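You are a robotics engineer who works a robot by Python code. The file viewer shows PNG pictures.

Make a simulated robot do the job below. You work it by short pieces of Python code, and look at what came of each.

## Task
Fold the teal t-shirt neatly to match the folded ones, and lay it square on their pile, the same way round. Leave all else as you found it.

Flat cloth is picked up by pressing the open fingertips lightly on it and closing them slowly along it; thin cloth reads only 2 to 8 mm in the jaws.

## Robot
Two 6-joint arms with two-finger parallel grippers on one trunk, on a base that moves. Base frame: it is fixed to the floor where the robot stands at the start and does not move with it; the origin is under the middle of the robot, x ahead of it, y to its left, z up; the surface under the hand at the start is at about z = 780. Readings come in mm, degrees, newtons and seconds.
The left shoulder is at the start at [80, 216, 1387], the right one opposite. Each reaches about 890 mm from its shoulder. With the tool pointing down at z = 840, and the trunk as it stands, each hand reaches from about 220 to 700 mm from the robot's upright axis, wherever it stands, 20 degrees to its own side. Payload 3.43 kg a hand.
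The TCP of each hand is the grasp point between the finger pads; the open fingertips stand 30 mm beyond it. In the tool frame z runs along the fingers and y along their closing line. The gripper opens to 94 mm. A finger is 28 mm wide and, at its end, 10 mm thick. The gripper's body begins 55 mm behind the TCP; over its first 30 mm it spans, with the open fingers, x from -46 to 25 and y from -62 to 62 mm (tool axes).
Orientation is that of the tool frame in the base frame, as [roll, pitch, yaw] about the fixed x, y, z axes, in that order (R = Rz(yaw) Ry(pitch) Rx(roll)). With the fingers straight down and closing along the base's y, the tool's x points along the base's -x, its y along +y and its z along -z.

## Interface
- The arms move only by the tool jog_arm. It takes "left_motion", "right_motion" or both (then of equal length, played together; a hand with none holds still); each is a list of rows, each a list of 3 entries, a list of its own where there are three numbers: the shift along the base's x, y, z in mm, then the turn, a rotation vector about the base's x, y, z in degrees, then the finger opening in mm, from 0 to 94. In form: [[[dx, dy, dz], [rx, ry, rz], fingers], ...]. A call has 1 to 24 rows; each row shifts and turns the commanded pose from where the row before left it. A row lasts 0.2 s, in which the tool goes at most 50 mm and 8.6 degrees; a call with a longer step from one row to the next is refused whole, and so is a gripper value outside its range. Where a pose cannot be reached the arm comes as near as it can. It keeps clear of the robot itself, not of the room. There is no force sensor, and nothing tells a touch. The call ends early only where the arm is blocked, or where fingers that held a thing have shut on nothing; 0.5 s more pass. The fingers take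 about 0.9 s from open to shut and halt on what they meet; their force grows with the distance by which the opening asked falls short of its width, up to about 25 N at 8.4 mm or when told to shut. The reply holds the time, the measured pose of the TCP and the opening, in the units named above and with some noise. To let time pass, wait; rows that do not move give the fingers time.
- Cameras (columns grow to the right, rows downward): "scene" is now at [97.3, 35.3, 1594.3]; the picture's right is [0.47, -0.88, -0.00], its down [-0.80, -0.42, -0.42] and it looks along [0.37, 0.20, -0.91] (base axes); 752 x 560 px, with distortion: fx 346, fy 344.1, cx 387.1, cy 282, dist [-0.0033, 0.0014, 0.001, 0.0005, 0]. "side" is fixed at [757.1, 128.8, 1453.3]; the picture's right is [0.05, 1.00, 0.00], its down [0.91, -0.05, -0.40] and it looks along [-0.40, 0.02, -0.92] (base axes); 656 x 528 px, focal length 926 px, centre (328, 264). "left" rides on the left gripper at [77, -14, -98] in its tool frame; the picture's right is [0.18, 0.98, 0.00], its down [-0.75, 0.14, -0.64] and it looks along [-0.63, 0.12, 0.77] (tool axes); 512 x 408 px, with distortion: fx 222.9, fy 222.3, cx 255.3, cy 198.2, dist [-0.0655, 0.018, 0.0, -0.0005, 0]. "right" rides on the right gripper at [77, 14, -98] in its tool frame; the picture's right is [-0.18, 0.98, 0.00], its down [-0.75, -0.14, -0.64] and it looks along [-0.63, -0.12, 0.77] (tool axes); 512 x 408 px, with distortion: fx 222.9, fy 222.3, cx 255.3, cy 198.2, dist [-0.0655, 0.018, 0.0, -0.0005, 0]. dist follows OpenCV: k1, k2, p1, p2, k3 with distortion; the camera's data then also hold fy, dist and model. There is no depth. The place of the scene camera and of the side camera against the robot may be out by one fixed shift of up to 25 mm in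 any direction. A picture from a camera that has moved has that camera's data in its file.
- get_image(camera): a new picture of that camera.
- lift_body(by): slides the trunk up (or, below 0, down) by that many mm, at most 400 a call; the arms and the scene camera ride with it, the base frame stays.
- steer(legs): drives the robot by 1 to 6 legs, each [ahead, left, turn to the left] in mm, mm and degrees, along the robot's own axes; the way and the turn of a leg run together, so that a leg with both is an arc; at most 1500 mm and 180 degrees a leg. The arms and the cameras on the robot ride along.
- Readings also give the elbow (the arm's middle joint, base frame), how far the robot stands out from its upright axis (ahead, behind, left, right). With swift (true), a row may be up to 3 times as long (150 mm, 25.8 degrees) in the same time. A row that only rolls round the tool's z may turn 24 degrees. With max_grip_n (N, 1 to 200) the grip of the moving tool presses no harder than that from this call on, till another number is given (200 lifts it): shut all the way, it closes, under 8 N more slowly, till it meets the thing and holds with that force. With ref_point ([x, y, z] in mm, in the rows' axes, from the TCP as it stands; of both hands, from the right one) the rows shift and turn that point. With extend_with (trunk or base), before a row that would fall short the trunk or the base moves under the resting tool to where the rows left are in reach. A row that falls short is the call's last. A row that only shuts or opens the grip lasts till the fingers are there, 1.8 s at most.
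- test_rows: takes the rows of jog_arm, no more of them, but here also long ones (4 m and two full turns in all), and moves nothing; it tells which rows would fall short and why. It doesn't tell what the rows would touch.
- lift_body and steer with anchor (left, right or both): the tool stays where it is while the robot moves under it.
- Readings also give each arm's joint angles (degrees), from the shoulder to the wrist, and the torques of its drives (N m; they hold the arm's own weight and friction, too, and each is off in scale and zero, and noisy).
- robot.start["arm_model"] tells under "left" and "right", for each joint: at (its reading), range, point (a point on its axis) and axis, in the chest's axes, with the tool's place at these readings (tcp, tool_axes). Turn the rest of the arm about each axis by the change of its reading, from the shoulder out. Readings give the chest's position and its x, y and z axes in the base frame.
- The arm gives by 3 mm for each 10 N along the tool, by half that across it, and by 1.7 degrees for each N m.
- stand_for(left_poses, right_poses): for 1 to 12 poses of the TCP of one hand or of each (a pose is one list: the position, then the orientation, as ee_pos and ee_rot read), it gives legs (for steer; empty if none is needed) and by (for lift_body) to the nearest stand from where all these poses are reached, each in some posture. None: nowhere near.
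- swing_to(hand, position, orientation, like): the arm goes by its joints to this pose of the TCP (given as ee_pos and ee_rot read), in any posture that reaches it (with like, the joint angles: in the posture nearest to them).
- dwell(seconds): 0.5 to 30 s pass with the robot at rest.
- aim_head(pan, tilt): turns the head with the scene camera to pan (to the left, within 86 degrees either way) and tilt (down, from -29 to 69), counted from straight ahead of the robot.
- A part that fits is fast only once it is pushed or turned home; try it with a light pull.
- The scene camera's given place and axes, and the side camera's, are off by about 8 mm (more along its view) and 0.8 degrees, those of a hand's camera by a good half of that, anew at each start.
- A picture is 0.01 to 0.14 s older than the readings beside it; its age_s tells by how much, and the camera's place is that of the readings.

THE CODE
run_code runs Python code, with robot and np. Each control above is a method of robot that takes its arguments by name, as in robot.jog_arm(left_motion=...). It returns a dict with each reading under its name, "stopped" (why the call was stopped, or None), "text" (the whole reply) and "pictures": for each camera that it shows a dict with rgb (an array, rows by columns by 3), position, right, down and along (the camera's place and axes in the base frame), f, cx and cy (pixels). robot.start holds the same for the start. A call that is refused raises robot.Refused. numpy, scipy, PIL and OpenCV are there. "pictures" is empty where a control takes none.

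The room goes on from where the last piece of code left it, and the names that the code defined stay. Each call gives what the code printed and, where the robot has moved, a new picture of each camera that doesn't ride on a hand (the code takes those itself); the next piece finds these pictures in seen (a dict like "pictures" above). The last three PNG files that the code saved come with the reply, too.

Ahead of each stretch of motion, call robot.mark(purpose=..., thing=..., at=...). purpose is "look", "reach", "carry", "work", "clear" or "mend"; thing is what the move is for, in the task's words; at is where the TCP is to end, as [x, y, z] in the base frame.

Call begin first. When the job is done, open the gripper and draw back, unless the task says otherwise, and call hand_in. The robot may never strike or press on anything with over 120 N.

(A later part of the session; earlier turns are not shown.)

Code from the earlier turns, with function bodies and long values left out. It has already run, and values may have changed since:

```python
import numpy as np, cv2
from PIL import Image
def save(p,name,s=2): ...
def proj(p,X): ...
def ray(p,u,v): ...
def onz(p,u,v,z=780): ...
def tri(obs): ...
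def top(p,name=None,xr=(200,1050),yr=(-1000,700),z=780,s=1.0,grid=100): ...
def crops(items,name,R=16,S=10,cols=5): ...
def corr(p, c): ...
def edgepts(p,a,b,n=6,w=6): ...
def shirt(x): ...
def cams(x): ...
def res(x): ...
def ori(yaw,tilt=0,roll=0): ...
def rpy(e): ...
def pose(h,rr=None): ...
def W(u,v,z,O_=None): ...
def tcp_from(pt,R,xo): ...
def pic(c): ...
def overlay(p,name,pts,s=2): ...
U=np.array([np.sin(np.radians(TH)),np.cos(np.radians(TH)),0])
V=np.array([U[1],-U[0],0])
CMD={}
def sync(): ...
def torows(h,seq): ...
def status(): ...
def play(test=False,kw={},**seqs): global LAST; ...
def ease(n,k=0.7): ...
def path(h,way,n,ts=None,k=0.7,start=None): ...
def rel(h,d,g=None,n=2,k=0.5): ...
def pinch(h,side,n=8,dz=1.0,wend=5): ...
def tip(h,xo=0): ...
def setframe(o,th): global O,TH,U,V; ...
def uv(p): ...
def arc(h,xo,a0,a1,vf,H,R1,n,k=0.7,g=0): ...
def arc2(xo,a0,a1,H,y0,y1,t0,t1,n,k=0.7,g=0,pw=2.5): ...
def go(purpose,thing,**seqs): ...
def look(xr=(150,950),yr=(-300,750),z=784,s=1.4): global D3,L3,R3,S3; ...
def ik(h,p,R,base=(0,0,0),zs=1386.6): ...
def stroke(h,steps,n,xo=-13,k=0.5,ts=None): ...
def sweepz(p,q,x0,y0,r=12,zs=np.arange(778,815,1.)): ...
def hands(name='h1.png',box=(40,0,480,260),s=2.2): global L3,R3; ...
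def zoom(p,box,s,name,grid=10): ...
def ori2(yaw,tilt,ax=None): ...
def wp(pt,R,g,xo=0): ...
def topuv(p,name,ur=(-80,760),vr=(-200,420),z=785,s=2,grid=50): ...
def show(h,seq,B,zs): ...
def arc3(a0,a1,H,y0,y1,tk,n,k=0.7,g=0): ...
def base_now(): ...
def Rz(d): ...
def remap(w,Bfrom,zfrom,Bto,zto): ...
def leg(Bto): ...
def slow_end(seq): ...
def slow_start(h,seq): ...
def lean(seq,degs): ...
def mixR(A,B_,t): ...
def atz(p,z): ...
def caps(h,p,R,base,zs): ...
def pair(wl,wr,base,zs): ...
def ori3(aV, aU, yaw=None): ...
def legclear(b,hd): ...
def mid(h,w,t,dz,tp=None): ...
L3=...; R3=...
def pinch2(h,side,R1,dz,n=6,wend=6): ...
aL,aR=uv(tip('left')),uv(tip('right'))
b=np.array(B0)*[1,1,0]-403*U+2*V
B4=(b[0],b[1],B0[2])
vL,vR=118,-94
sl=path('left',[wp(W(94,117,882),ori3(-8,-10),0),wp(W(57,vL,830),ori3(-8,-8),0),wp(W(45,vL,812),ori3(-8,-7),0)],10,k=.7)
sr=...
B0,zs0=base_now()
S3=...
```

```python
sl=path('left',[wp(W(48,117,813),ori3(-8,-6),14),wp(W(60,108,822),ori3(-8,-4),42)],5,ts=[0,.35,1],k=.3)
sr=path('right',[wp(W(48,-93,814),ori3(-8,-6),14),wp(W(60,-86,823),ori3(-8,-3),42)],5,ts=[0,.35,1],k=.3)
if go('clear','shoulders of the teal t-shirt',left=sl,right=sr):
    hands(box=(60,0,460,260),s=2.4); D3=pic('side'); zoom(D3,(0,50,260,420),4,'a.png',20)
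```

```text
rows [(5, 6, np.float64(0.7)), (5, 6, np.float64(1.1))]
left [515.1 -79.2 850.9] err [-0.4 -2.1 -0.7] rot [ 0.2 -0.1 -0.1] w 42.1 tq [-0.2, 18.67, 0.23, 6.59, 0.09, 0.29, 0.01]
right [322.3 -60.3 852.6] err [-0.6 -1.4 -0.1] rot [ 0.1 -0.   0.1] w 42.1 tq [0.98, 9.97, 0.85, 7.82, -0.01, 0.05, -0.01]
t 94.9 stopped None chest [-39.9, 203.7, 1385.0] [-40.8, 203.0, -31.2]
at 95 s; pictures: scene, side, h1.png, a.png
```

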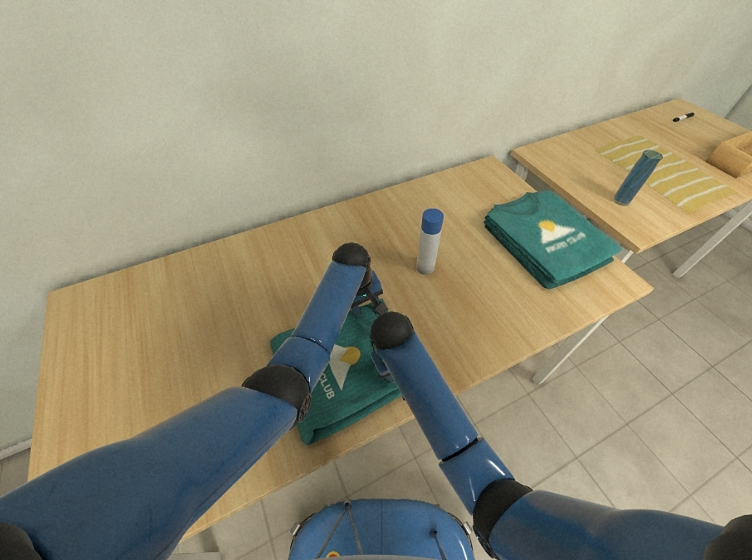

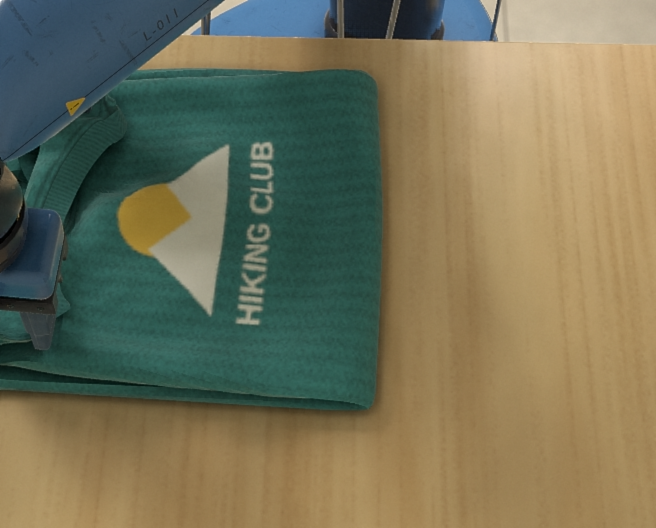

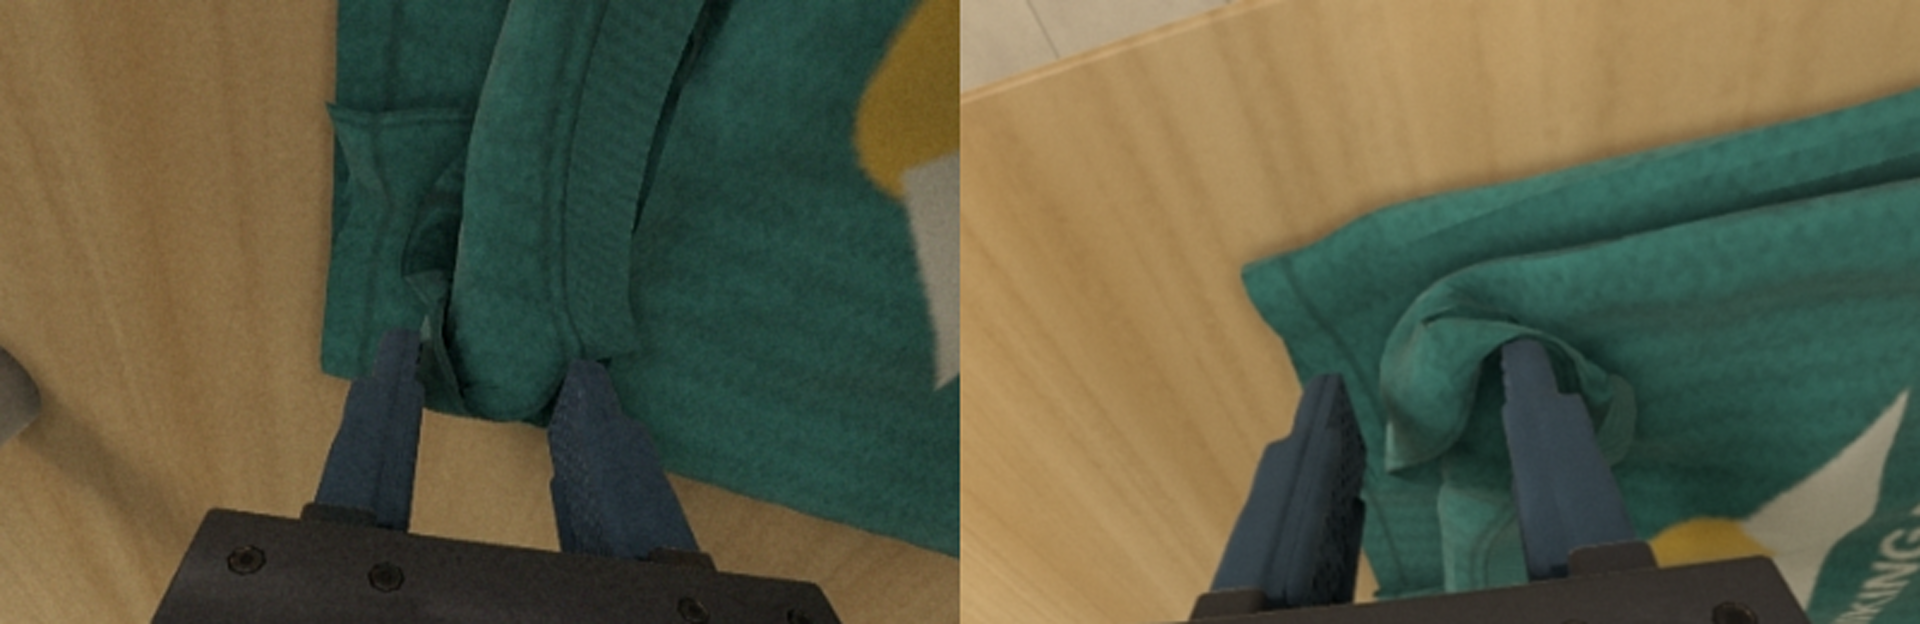

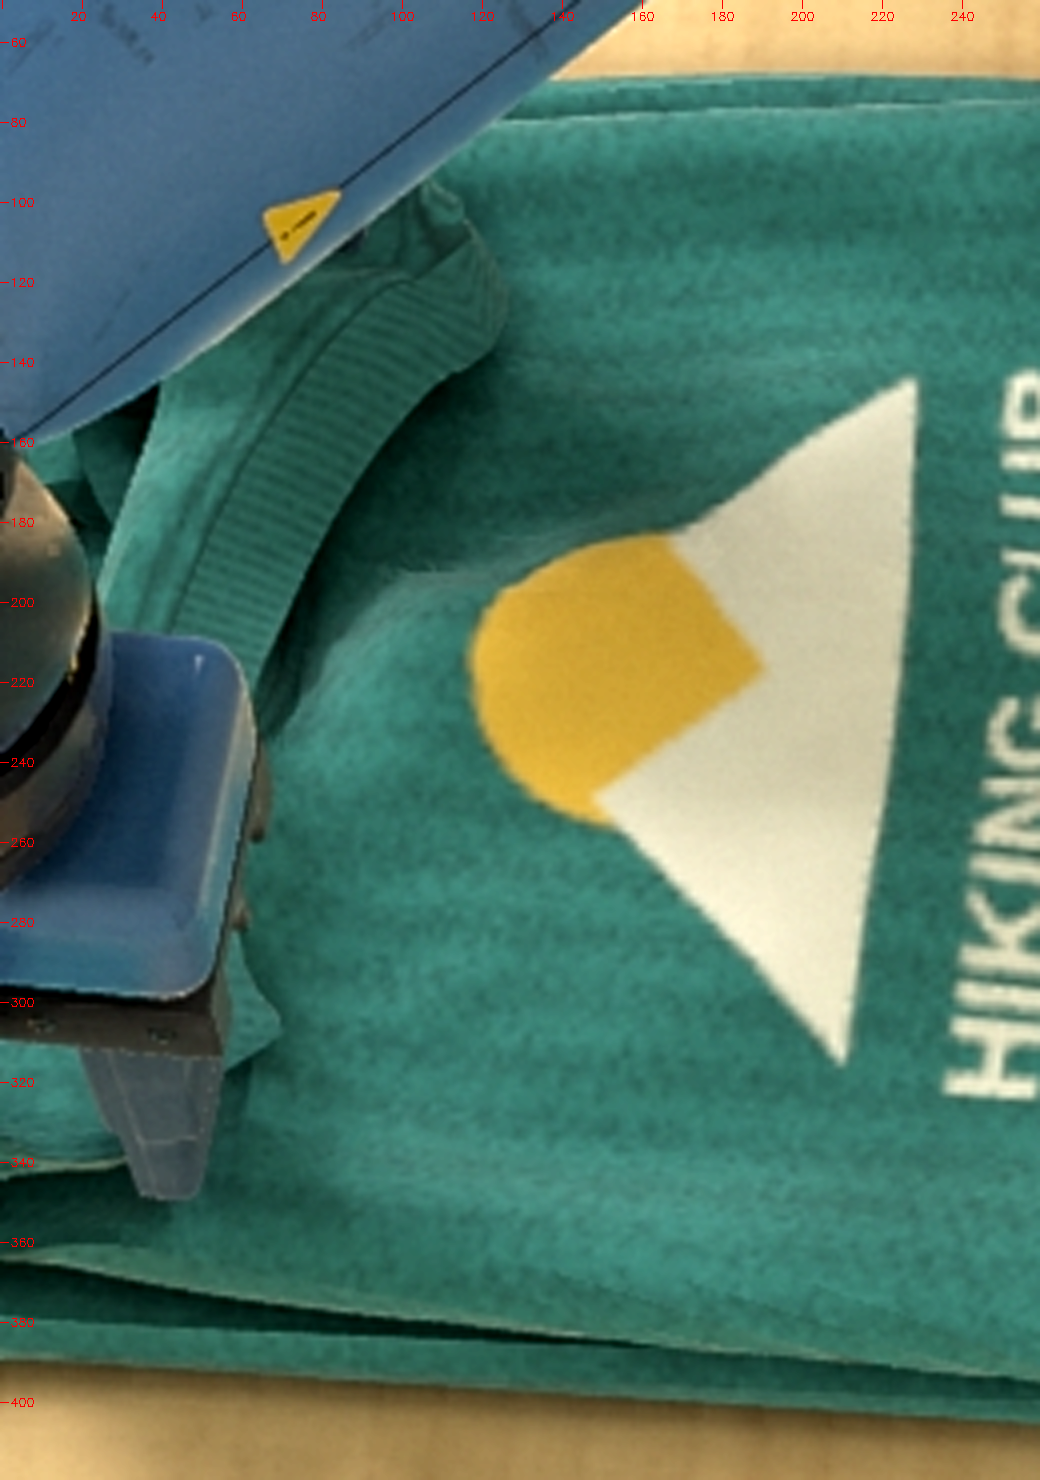

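```python
def T2(*obs):
    X,e=tri(obs); print(uv(X),e); return X
T2((L3,325.4,146.7),(D3,69.5,305)); T2((R3,337,187),(D3,122,137))
S3=pic('scene')
T2((D3,211,315.5),(L3,450,163)); T2((D3,228.5,144),(R3,454.5,163.5))
Lf=pic('left');Rf=pic('right')
a=topuv(L3,None,ur=(-30,170),vr=(-20,170),z=803,s=4.5,grid=20); b=topuv(R3,None,ur=(-30,170),vr=(-170,20),z=808,s=4.5,grid=20)
Image.fromarray(np.hstack([a,b])).save('a.png'); topuv(D3,'b.png',ur=(0,350),vr=(-170,170),z=803,s=3,grid=20)
```

```text
[ 97.1  87.  818.1] [array([ 1.4, -0.4]), array([-1.2,  0.6])]
[114.6 -56.  812.5] [array([ 2.2, -0.7]), array([-2.1,  0.3])]
[196.3  84.2 798.4] [array([-1. ,  1.2]), array([ 1.8, -0.6])]
[197.  -60.5 799.4] [array([-1.2,  0.8]), array([ 1.9, -0.6])]
at 95 s; pictures: a.png, b.png
```

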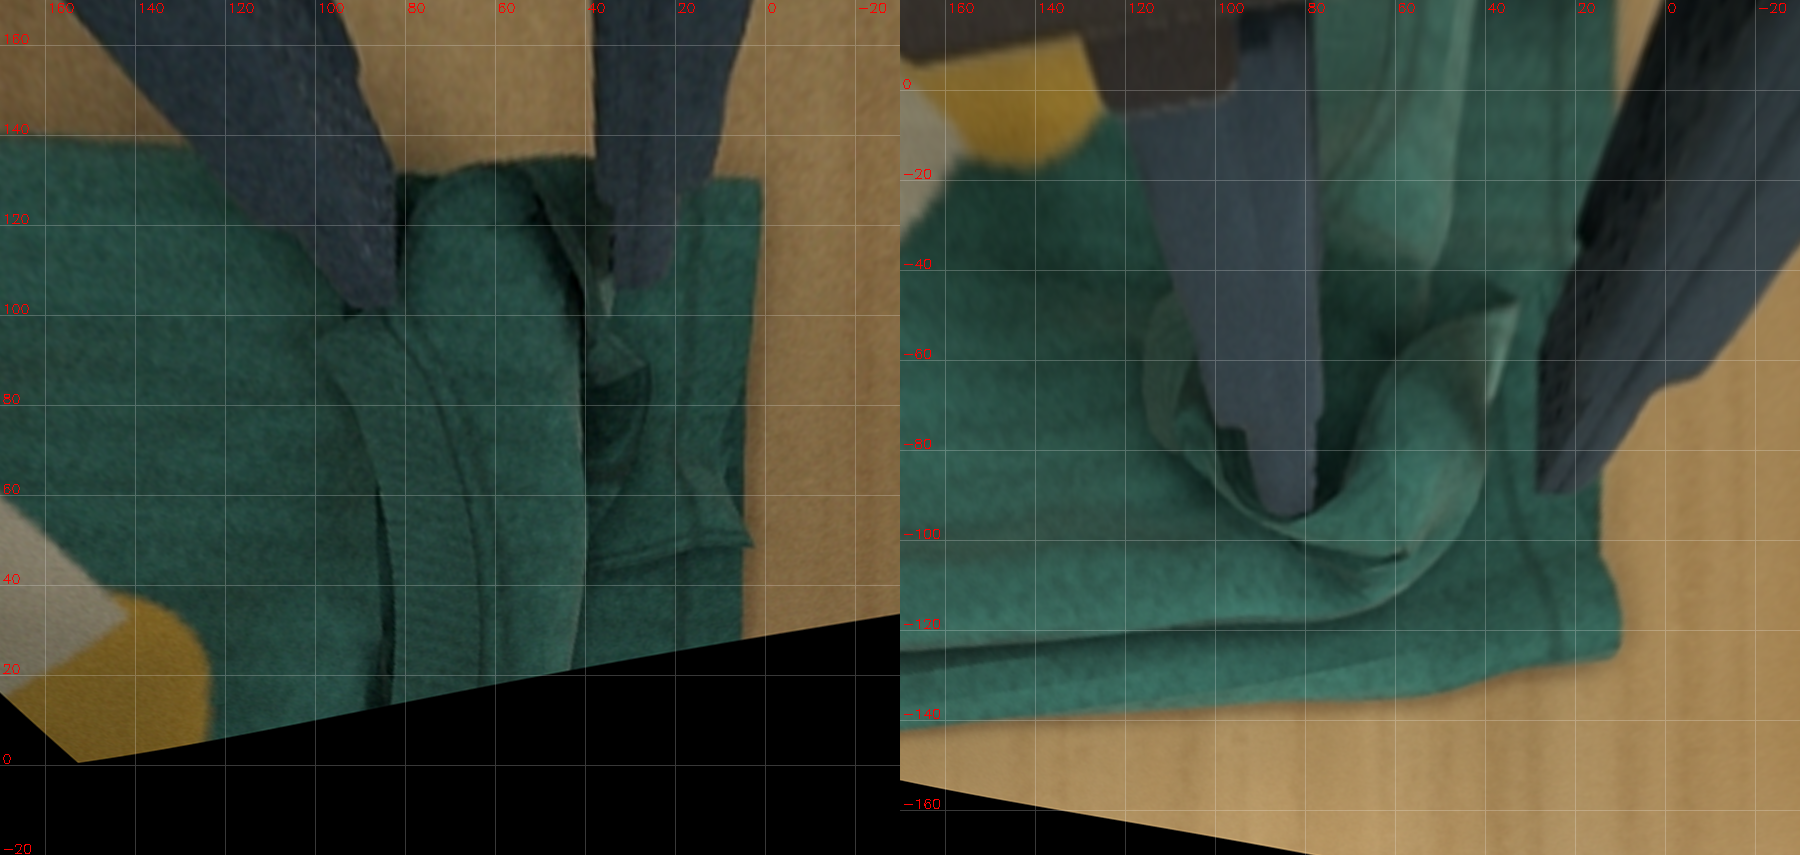

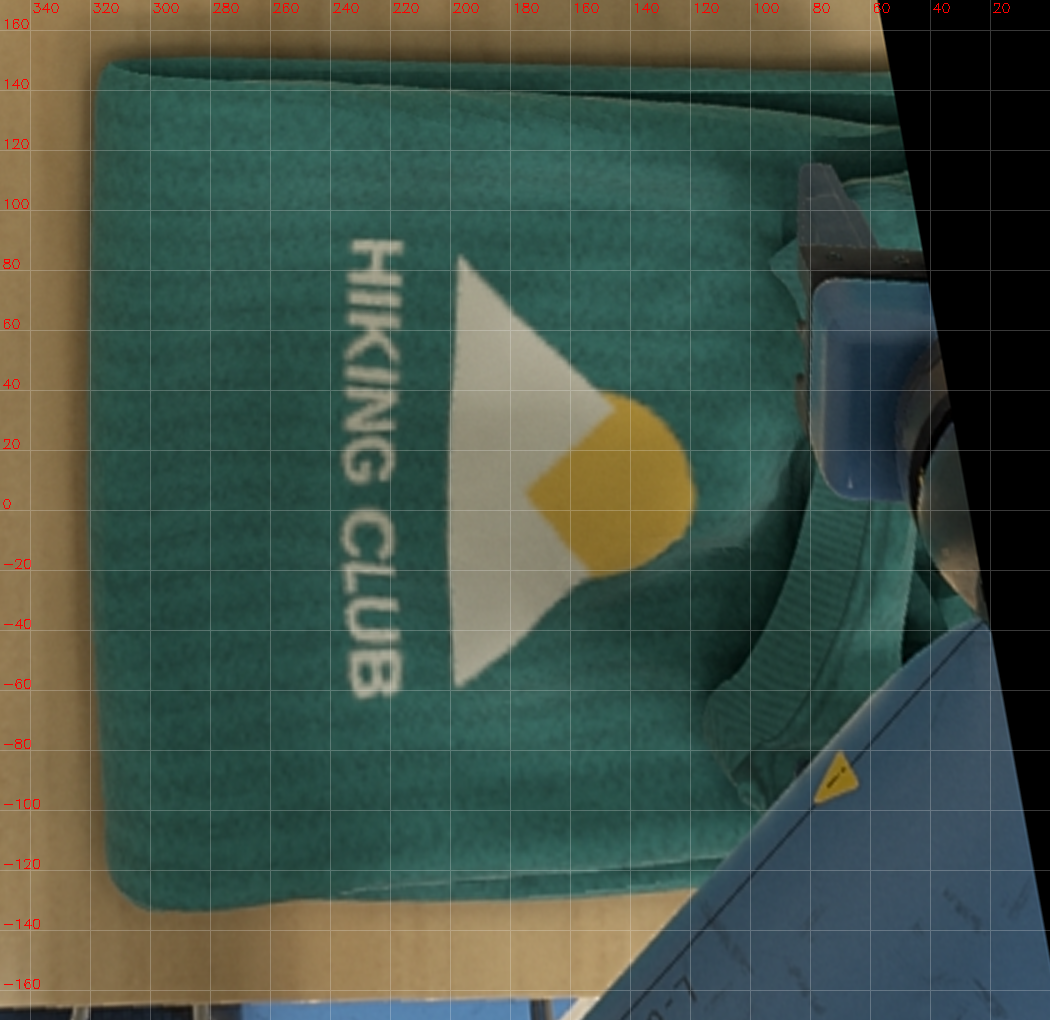

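```python
B0,zs0=base_now()
sl=path('left',[wp(W(70,100,842),ori3(-7,-2),30),wp(W(112,90,836),ori3(-5,0),8),wp(W(124,88,807),ori3(-5,0),8)],8,ts=[0,.3,.65,1],k=.4)
sr=path('right',[wp(W(66,-84,848),ori3(-7,-8),34),wp(W(124,-76,840),ori3(-5,-12),8),wp(W(138,-72,807),ori3(-5,-12),8)],8,ts=[0,.3,.65,1],k=.4)
print([ (int(pair(a,c,B0,zs0)[0]),int(pair(a,c,B0,zs0)[1])) for a,c in zip(sl,sr)])
sl+=path('left',[wp(W(92,88,808),ori3(-6,0),8),wp(W(58,88,815),ori3(-10,0),8)],7,k=.4,start=sl[-1])
sr+=path('right',[wp(W(100,-72,808),ori3(-6,-12),8),wp(W(64,-72,816),ori3(-10,-12),8)],7,k=.4,start=sr[-1])
print([ (int(pair(a,c,B0,zs0)[0]),int(pair(a,c,B0,zs0)[1])) for a,c in zip(sl,sr)])
if go('work','collar of the teal t-shirt (stroke it flat)',left=sl,right=sr):
    hands(box=(60,0,460,260),s=2.4); D3=pic('side'); topuv(D3,'b.png',ur=(0,350),vr=(-170,170),z=803,s=3,grid=20)
```

```text
[(11, 31), (17, 37), (22, 42), (14, 34), (5, 25), (1, 21), (-1, 18), (-1, 18)]
[(11, 31), (17, 37), (22, 42), (14, 34), (5, 25), (1, 21), (-1, 18), (-1, 18), (2, 22), (5, 25), (9, 29), (12, 32), (12, 32), (12, 32), (12, 32)]
rows [(15, 21, np.float64(1.3)), (15, 29, np.float64(2.2))]
left [497.1 -78.4 844.3] err [-0.5 -2.  -0.2] rot [0.2 0.2 0.1] w 7.8 tq [0.01, 17.51, 0.07, 6.67, 0.24, 0.2, 0.0]
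right [332.8 -56.5 844.3] err [ 0.1 -1.7 -0.6] rot [0.3 0.1 0. ] w 8.2 tq [0.45, 10.18, 0.53, 7.98, -0.18, 0.12, 0.11]
t 98.4 stopped None chest [-39.8, 203.7, 1385.0] [-40.8, 202.9, -31.2]
at 98 s; pictures: scene, side, h1.png, b.png
```

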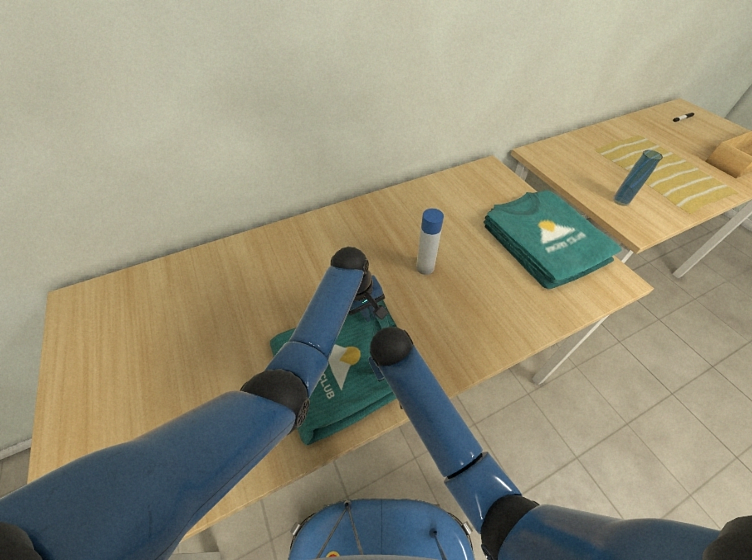

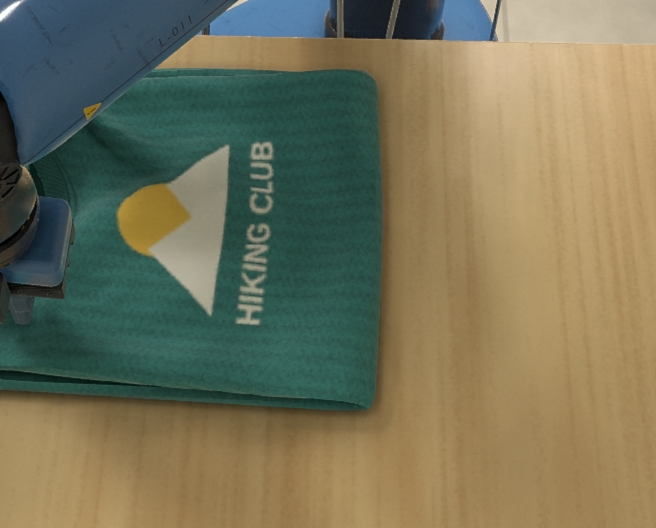

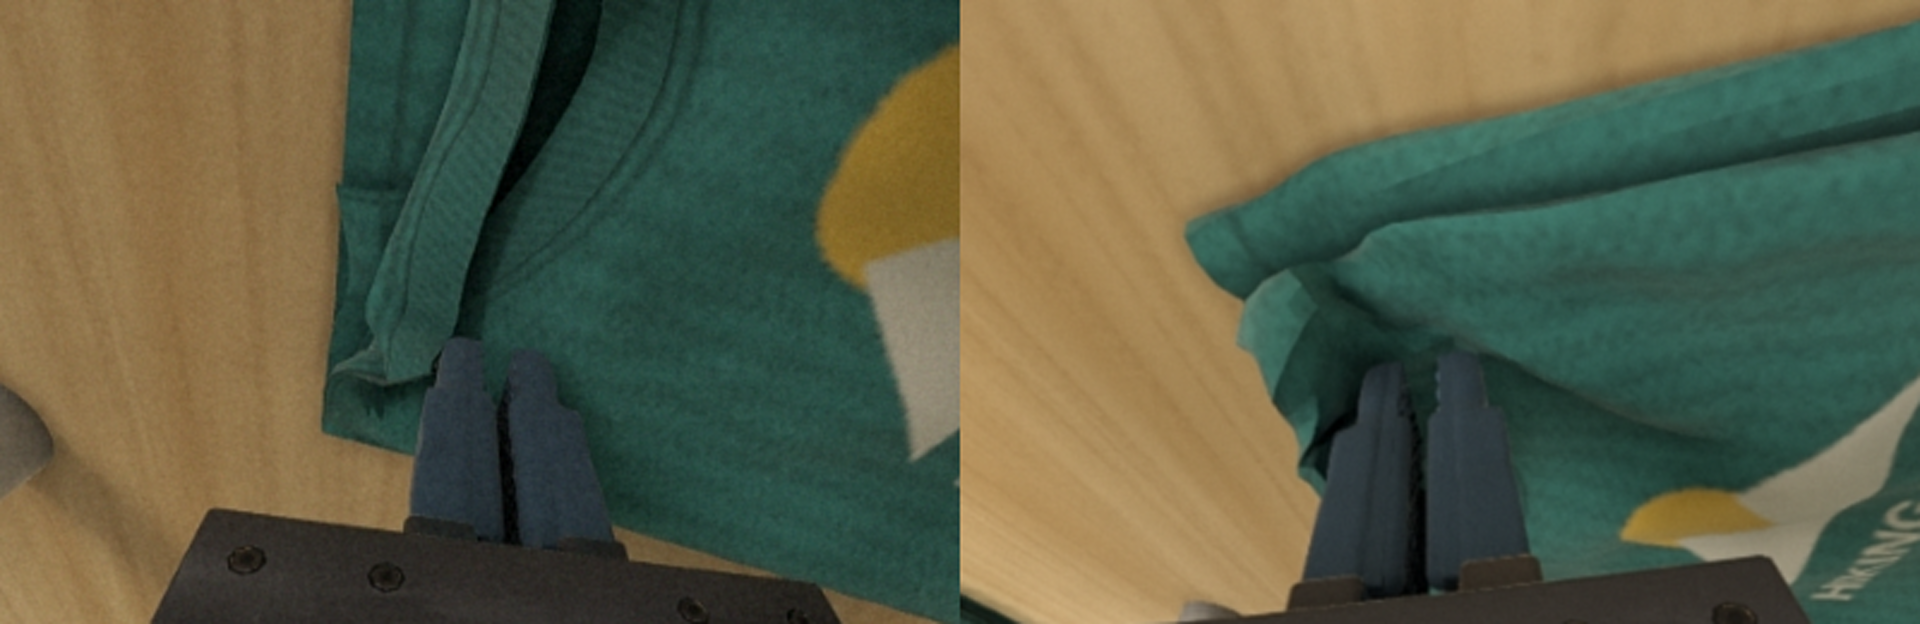

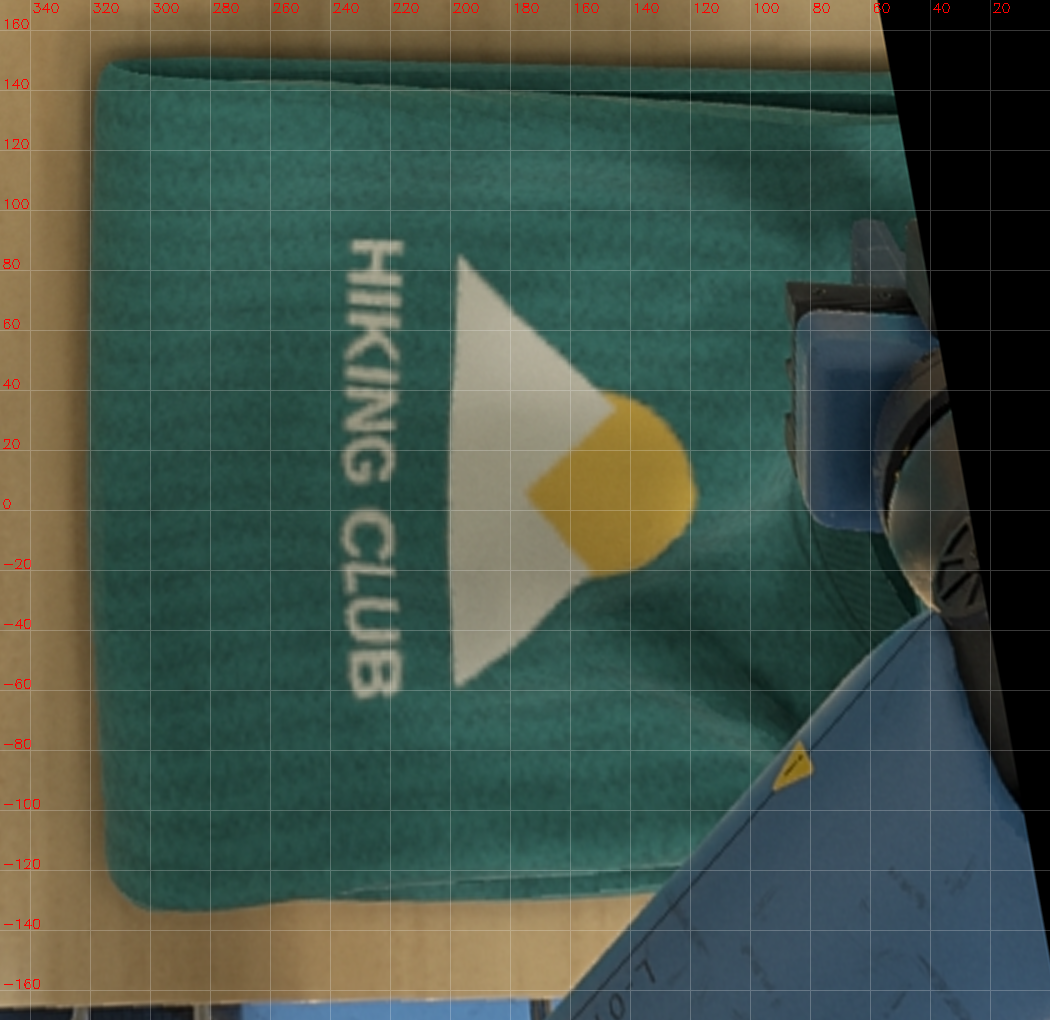

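```python
sl=path('left',[wp(W(20,88,814),ori3(-15,0),8),wp(W(-18,88,809),ori3(-22,-3),8)],8,k=.4)
sr=path('right',[wp(W(24,-72,816),ori3(-12,-12),8),wp(W(-16,-72,811),ori3(-15,-10),8)],8,k=.4)
print([ (int(pair(a,c,B0,zs0)[0]),int(pair(a,c,B0,zs0)[1])) for a,c in zip(sl,sr)])
if go('work','collar of the teal t-shirt (stroke it flat)',left=sl,right=sr):
    hands(box=(90,0,490,260),s=2.4); D3=pic('side'); topuv(D3,'b.png',ur=(0,350),vr=(-170,170),z=803,s=3,grid=20)
```

```text
[(12, 32), (12, 32), (12, 32), (11, 31), (8, 28), (5, 25), (2, 22), (0, 20)]
rows [(8, 11, np.float64(2.2)), (8, 12, np.float64(1.1))]
left [ 489.2 -148.2  836.5] err [-0.2 -2.3 -0.3] rot [ 0.2  0.1 -0.3] w 7.8 tq [-0.01, 19.17, 0.11, 6.8, 0.4, 0.46, 0.0]
right [ 325.8 -133.3  838.8] err [-0.6 -1.3 -0.7] rot [ 0.1 -0.   0.3] w 8.2 tq [0.01, 10.07, 0.72, 8.02, -0.23, 0.14, 0.22]
t 100.6 stopped None chest [-40.0, 203.6, 1385.0] [-40.8, 202.9, -31.2]
at 101 s; pictures: scene, side, h1.png, b.png
```

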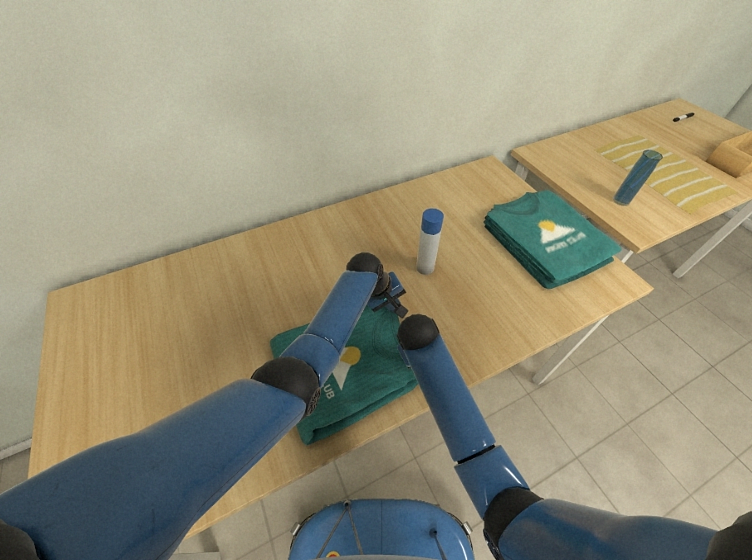

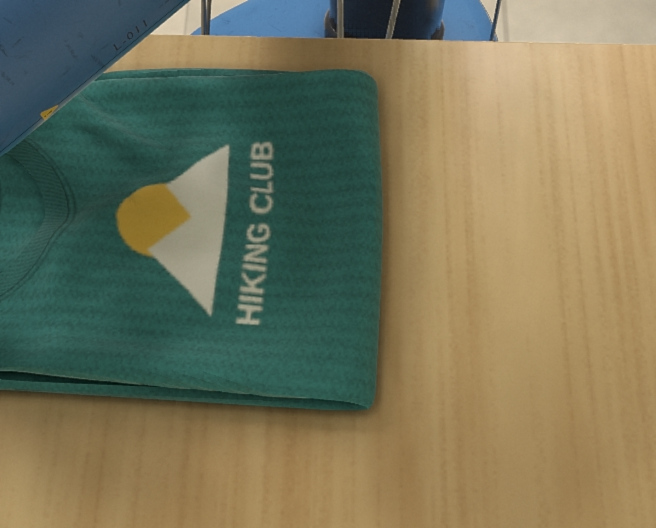

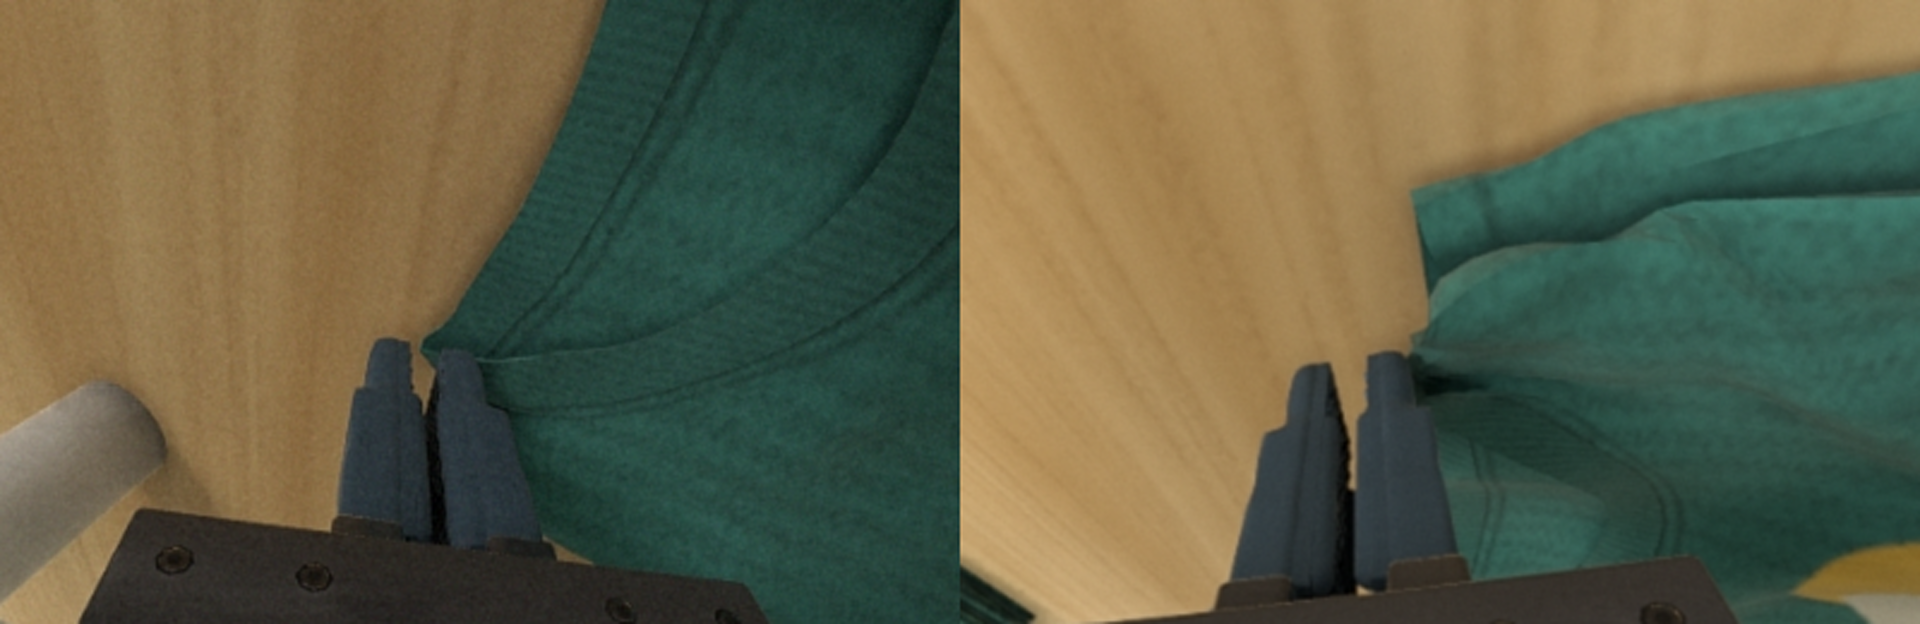

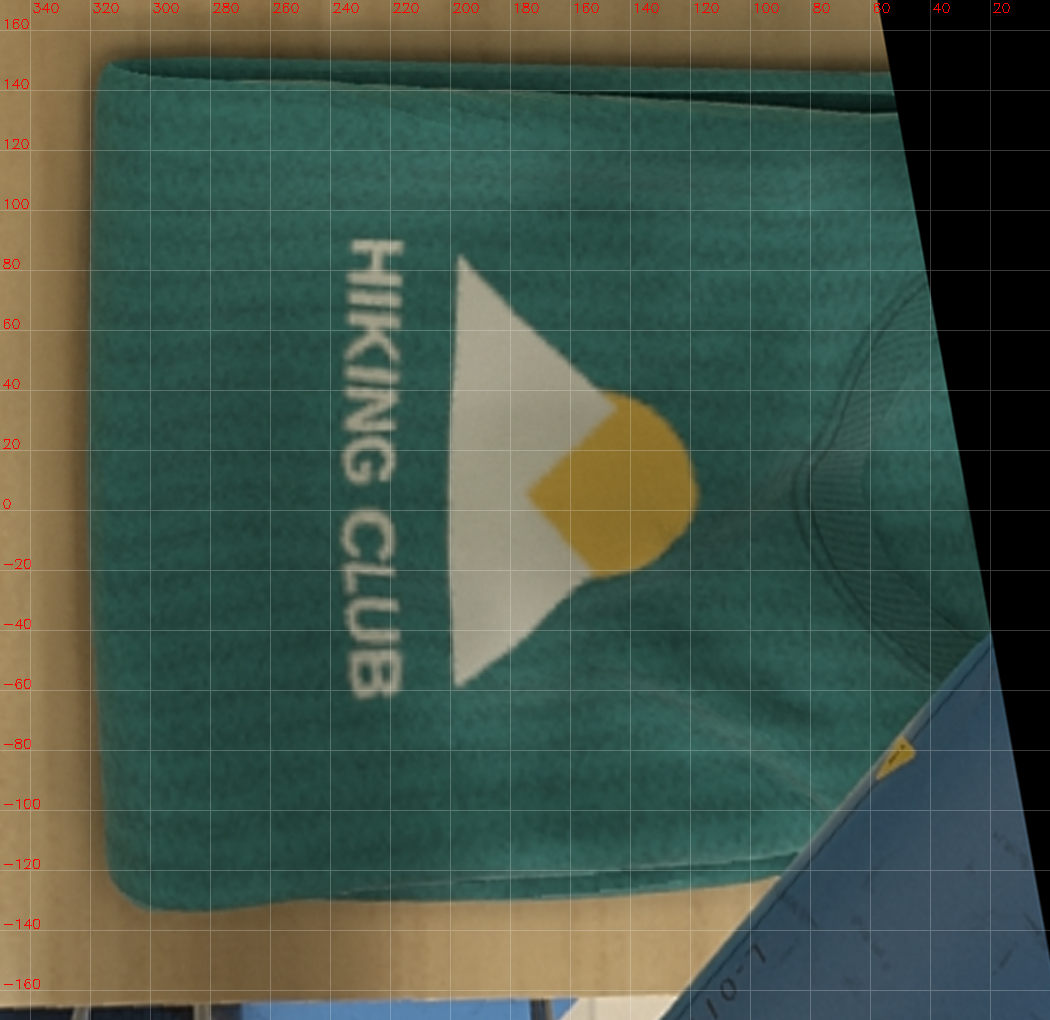

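```python
sl=path('left',[wp(W(-16,92,835),ori3(-18,-4),25),wp(W(30,116,862),ori3(-4,-6),58)],6,ts=[0,.35,1],k=.5)
sr=path('right',[wp(W(-16,-76,837),ori3(-12,-10),25),wp(W(25,-96,862),ori3(-2,-6),58)],6,ts=[0,.35,1],k=.5)
print([ (int(pair(a,c,B0,zs0)[0]),int(pair(a,c,B0,zs0)[1])) for a,c in zip(sl,sr)])
Lp,Rp=L3,R3
if go('reach','shoulder end of the folded teal t-shirt',left=sl,right=sr):
    hands(box=(60,0,460,260),s=2.4); S3=pic('scene')
    a=topuv(L3,None,ur=(-50,150),vr=(-20,170),z=797,s=4.5,grid=20); b=topuv(R3,None,ur=(-50,150),vr=(-170,20),z=797,s=4.5,grid=20)
    Image.fromarray(np.hstack([a,b])).save('a.png'); topuv(S3,'b.png',ur=(-80,360),vr=(-170,180),z=797,s=3,grid=20)
```

```text
[(1, 21), (5, 25), (10, 30), (19, 39), (29, 49), (38, 58)]
rows [(6, 17, np.float64(4.5)), (6, 15, np.float64(3.5))]
left [ 518.9 -111.7  891. ] err [-0.5 -2.  -0.8] rot [-0.2 -0.1 -0. ] w 57.7 tq [-0.55, 20.1, 0.12, 6.58, -0.08, 0.32, 0.05]
right [307.2 -97.5 891.7] err [-0.6 -1.8 -0.1] rot [ 0.2 -0.1  0. ] w 58.1 tq [0.5, 10.12, 0.29, 6.94, 0.15, 0.0, 0.0]
t 102.3 stopped None chest [-39.7, 203.5, 1385.0] [-40.8, 202.9, -31.2]
at 102 s; pictures: scene, side, h1.png, a.png, b.png
```

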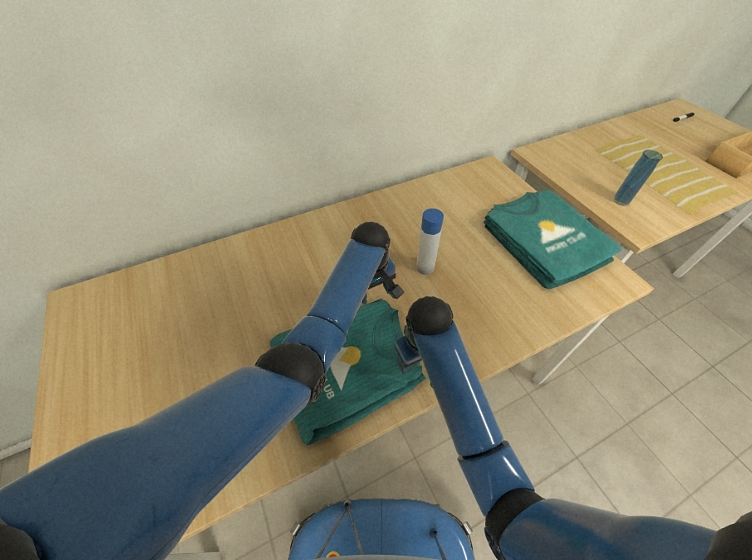

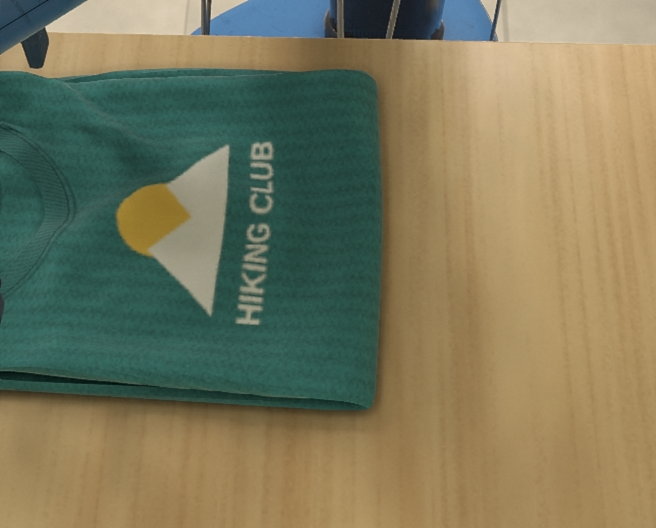

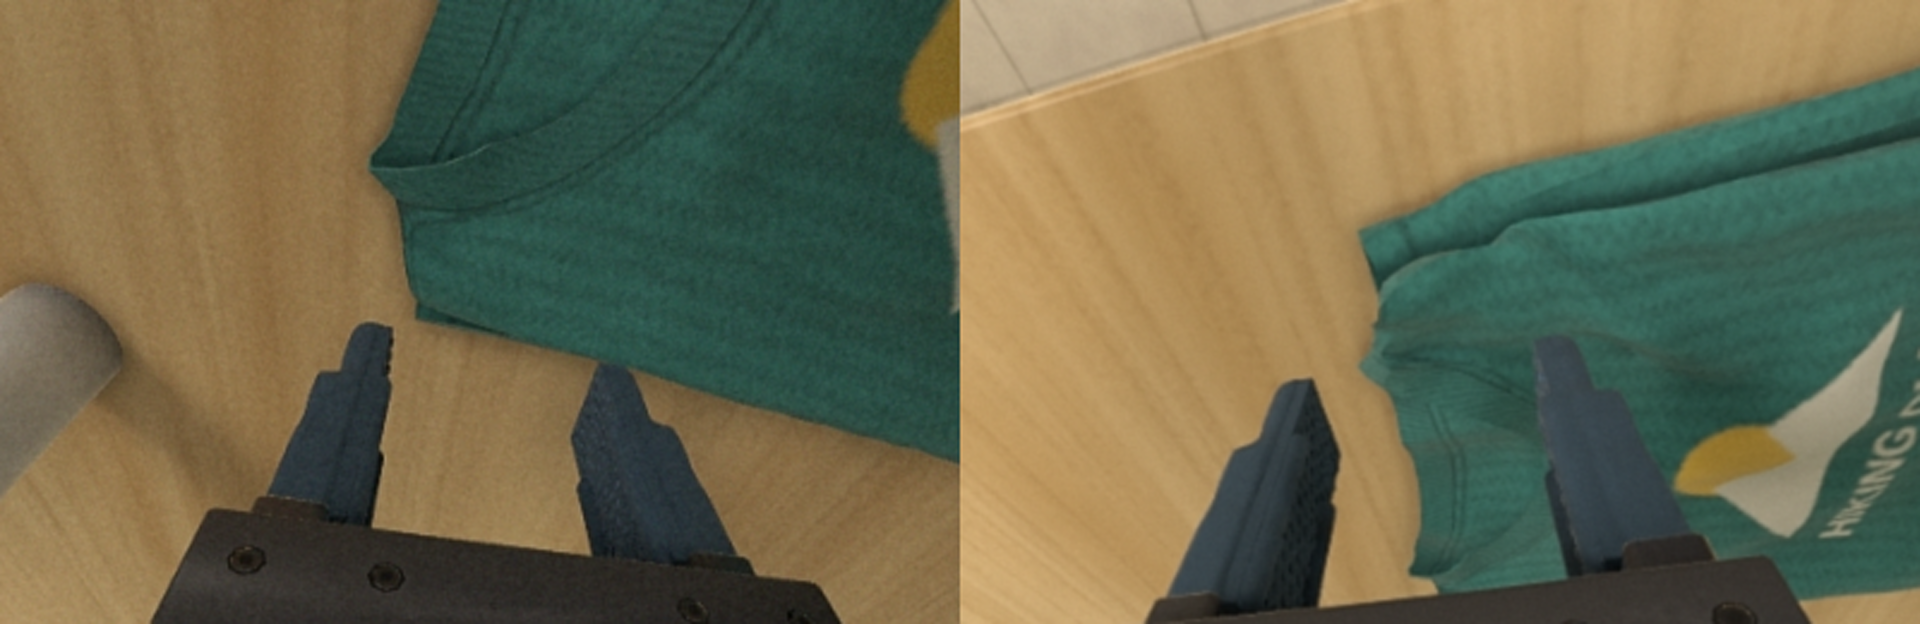

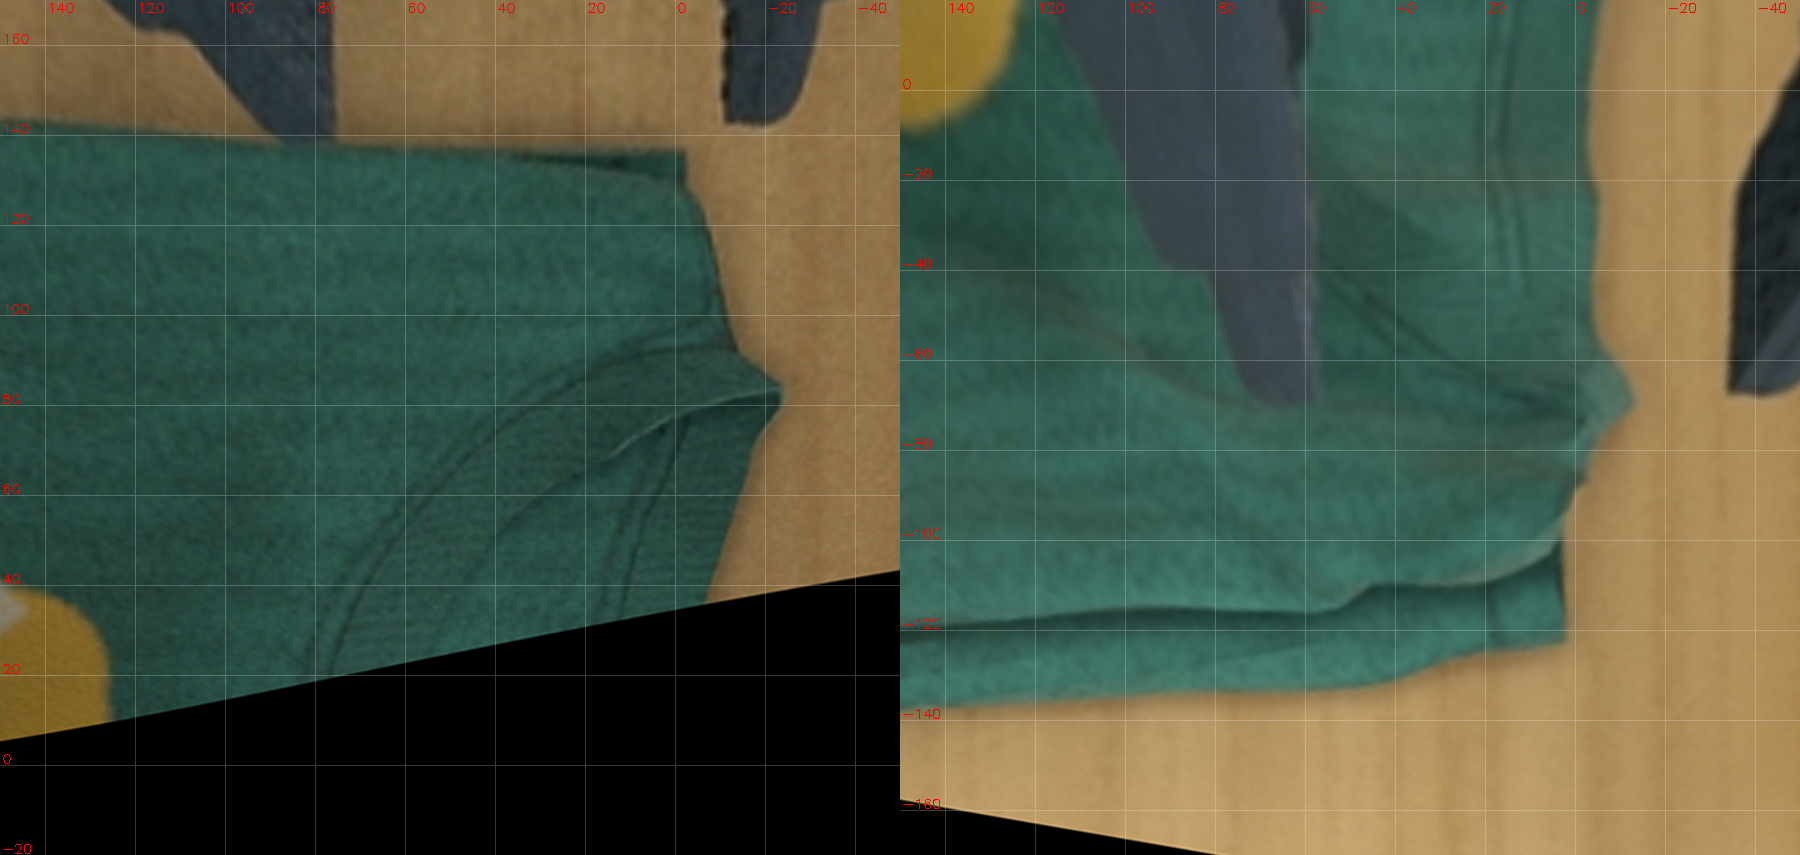

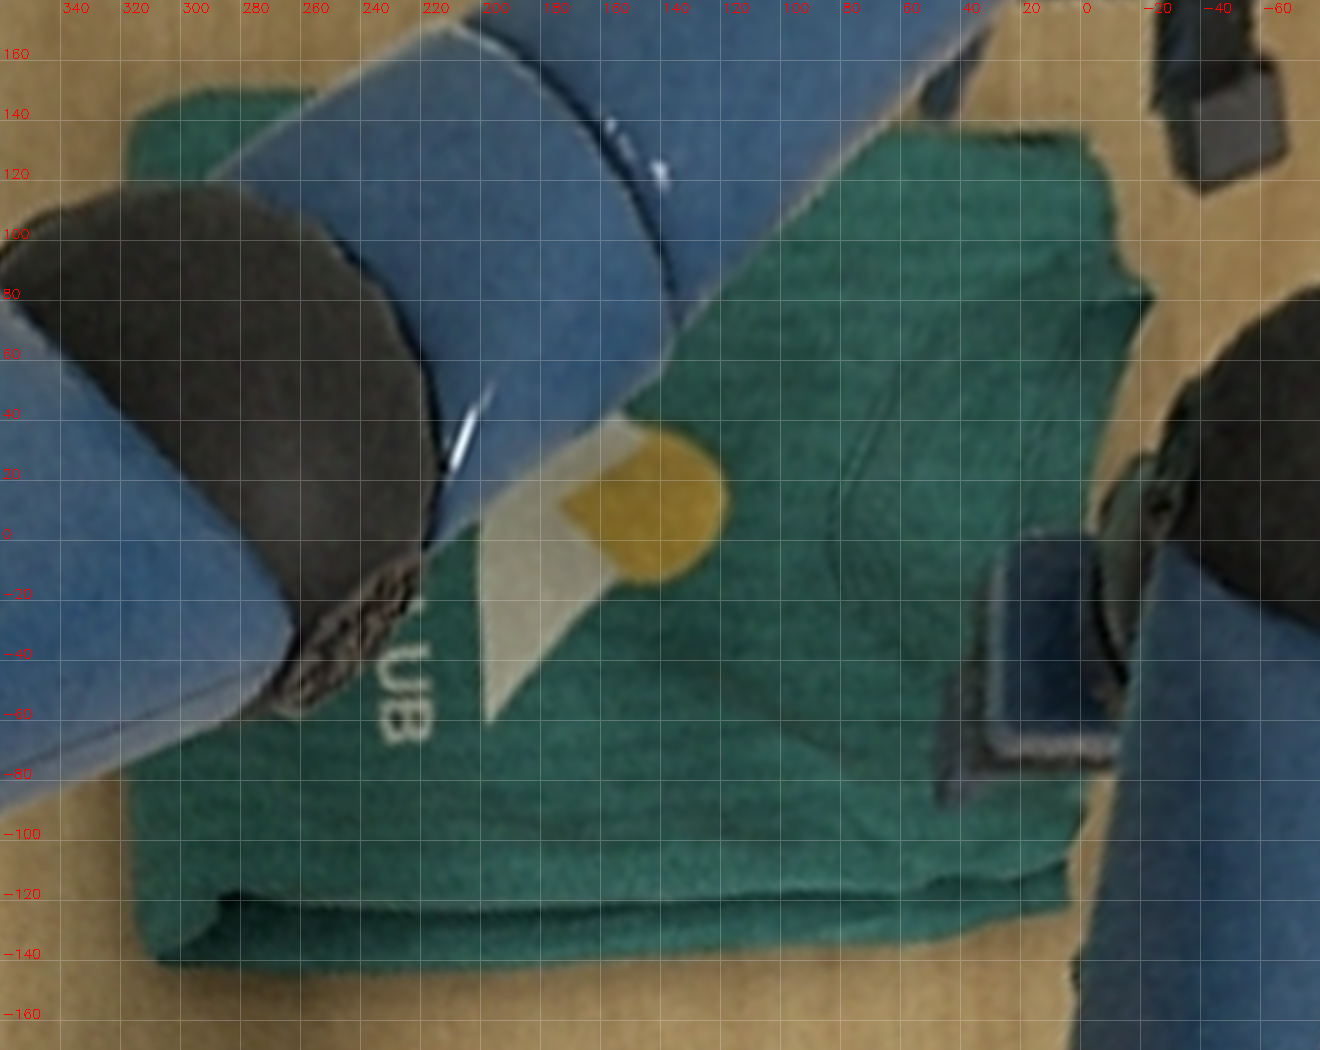

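```python
RL=ori3(1.5,-5);RR=ori3(2,0)
sl=path('left',[wp(W(44,113,815),RL,58),wp(W(44,113,789),RL,58)],7,ts=[0,.55,1],k=.8)
sr=path('right',[wp(W(49,-95,815),RR,58),wp(W(49,-95,788),RR,58)],7,ts=[0,.55,1],k=.8)
print([ (int(pair(a,c,B0,zs0)[0]),int(pair(a,c,B0,zs0)[1])) for a,c in zip(sl,sr)])
if go('reach','shoulder end of the folded teal t-shirt',left=sl,right=sr): hands(box=(110,40,410,240),s=3.2)
```

```text
[(36, 56), (28, 48), (20, 40), (10, 38), (4, 41), (0, 44), (-2, 44)]
rows [(7, 16, np.float64(1.9)), (7, 18, np.float64(2.5))]
left [ 517.6 -100.8  820.7] err [-0.4 -2.4  1.8] rot [-0.  -0.3  0.2] w 58.1 tq [-0.28, 18.45, 0.12, 4.58, 0.05, 0.18, 0.05]
right [313.5 -75.5 819.8] err [-0.4 -1.2  1.8] rot [ 0.2 -0.1 -0.2] w 58.1 tq [0.03, 8.59, 0.52, 6.07, 0.06, 0.01, 0.06]
t 104.3 stopped None chest [-40.9, 204.2, 1385.2] [-40.8, 202.9, -31.2]
at 104 s; pictures: scene, side, h1.png
```

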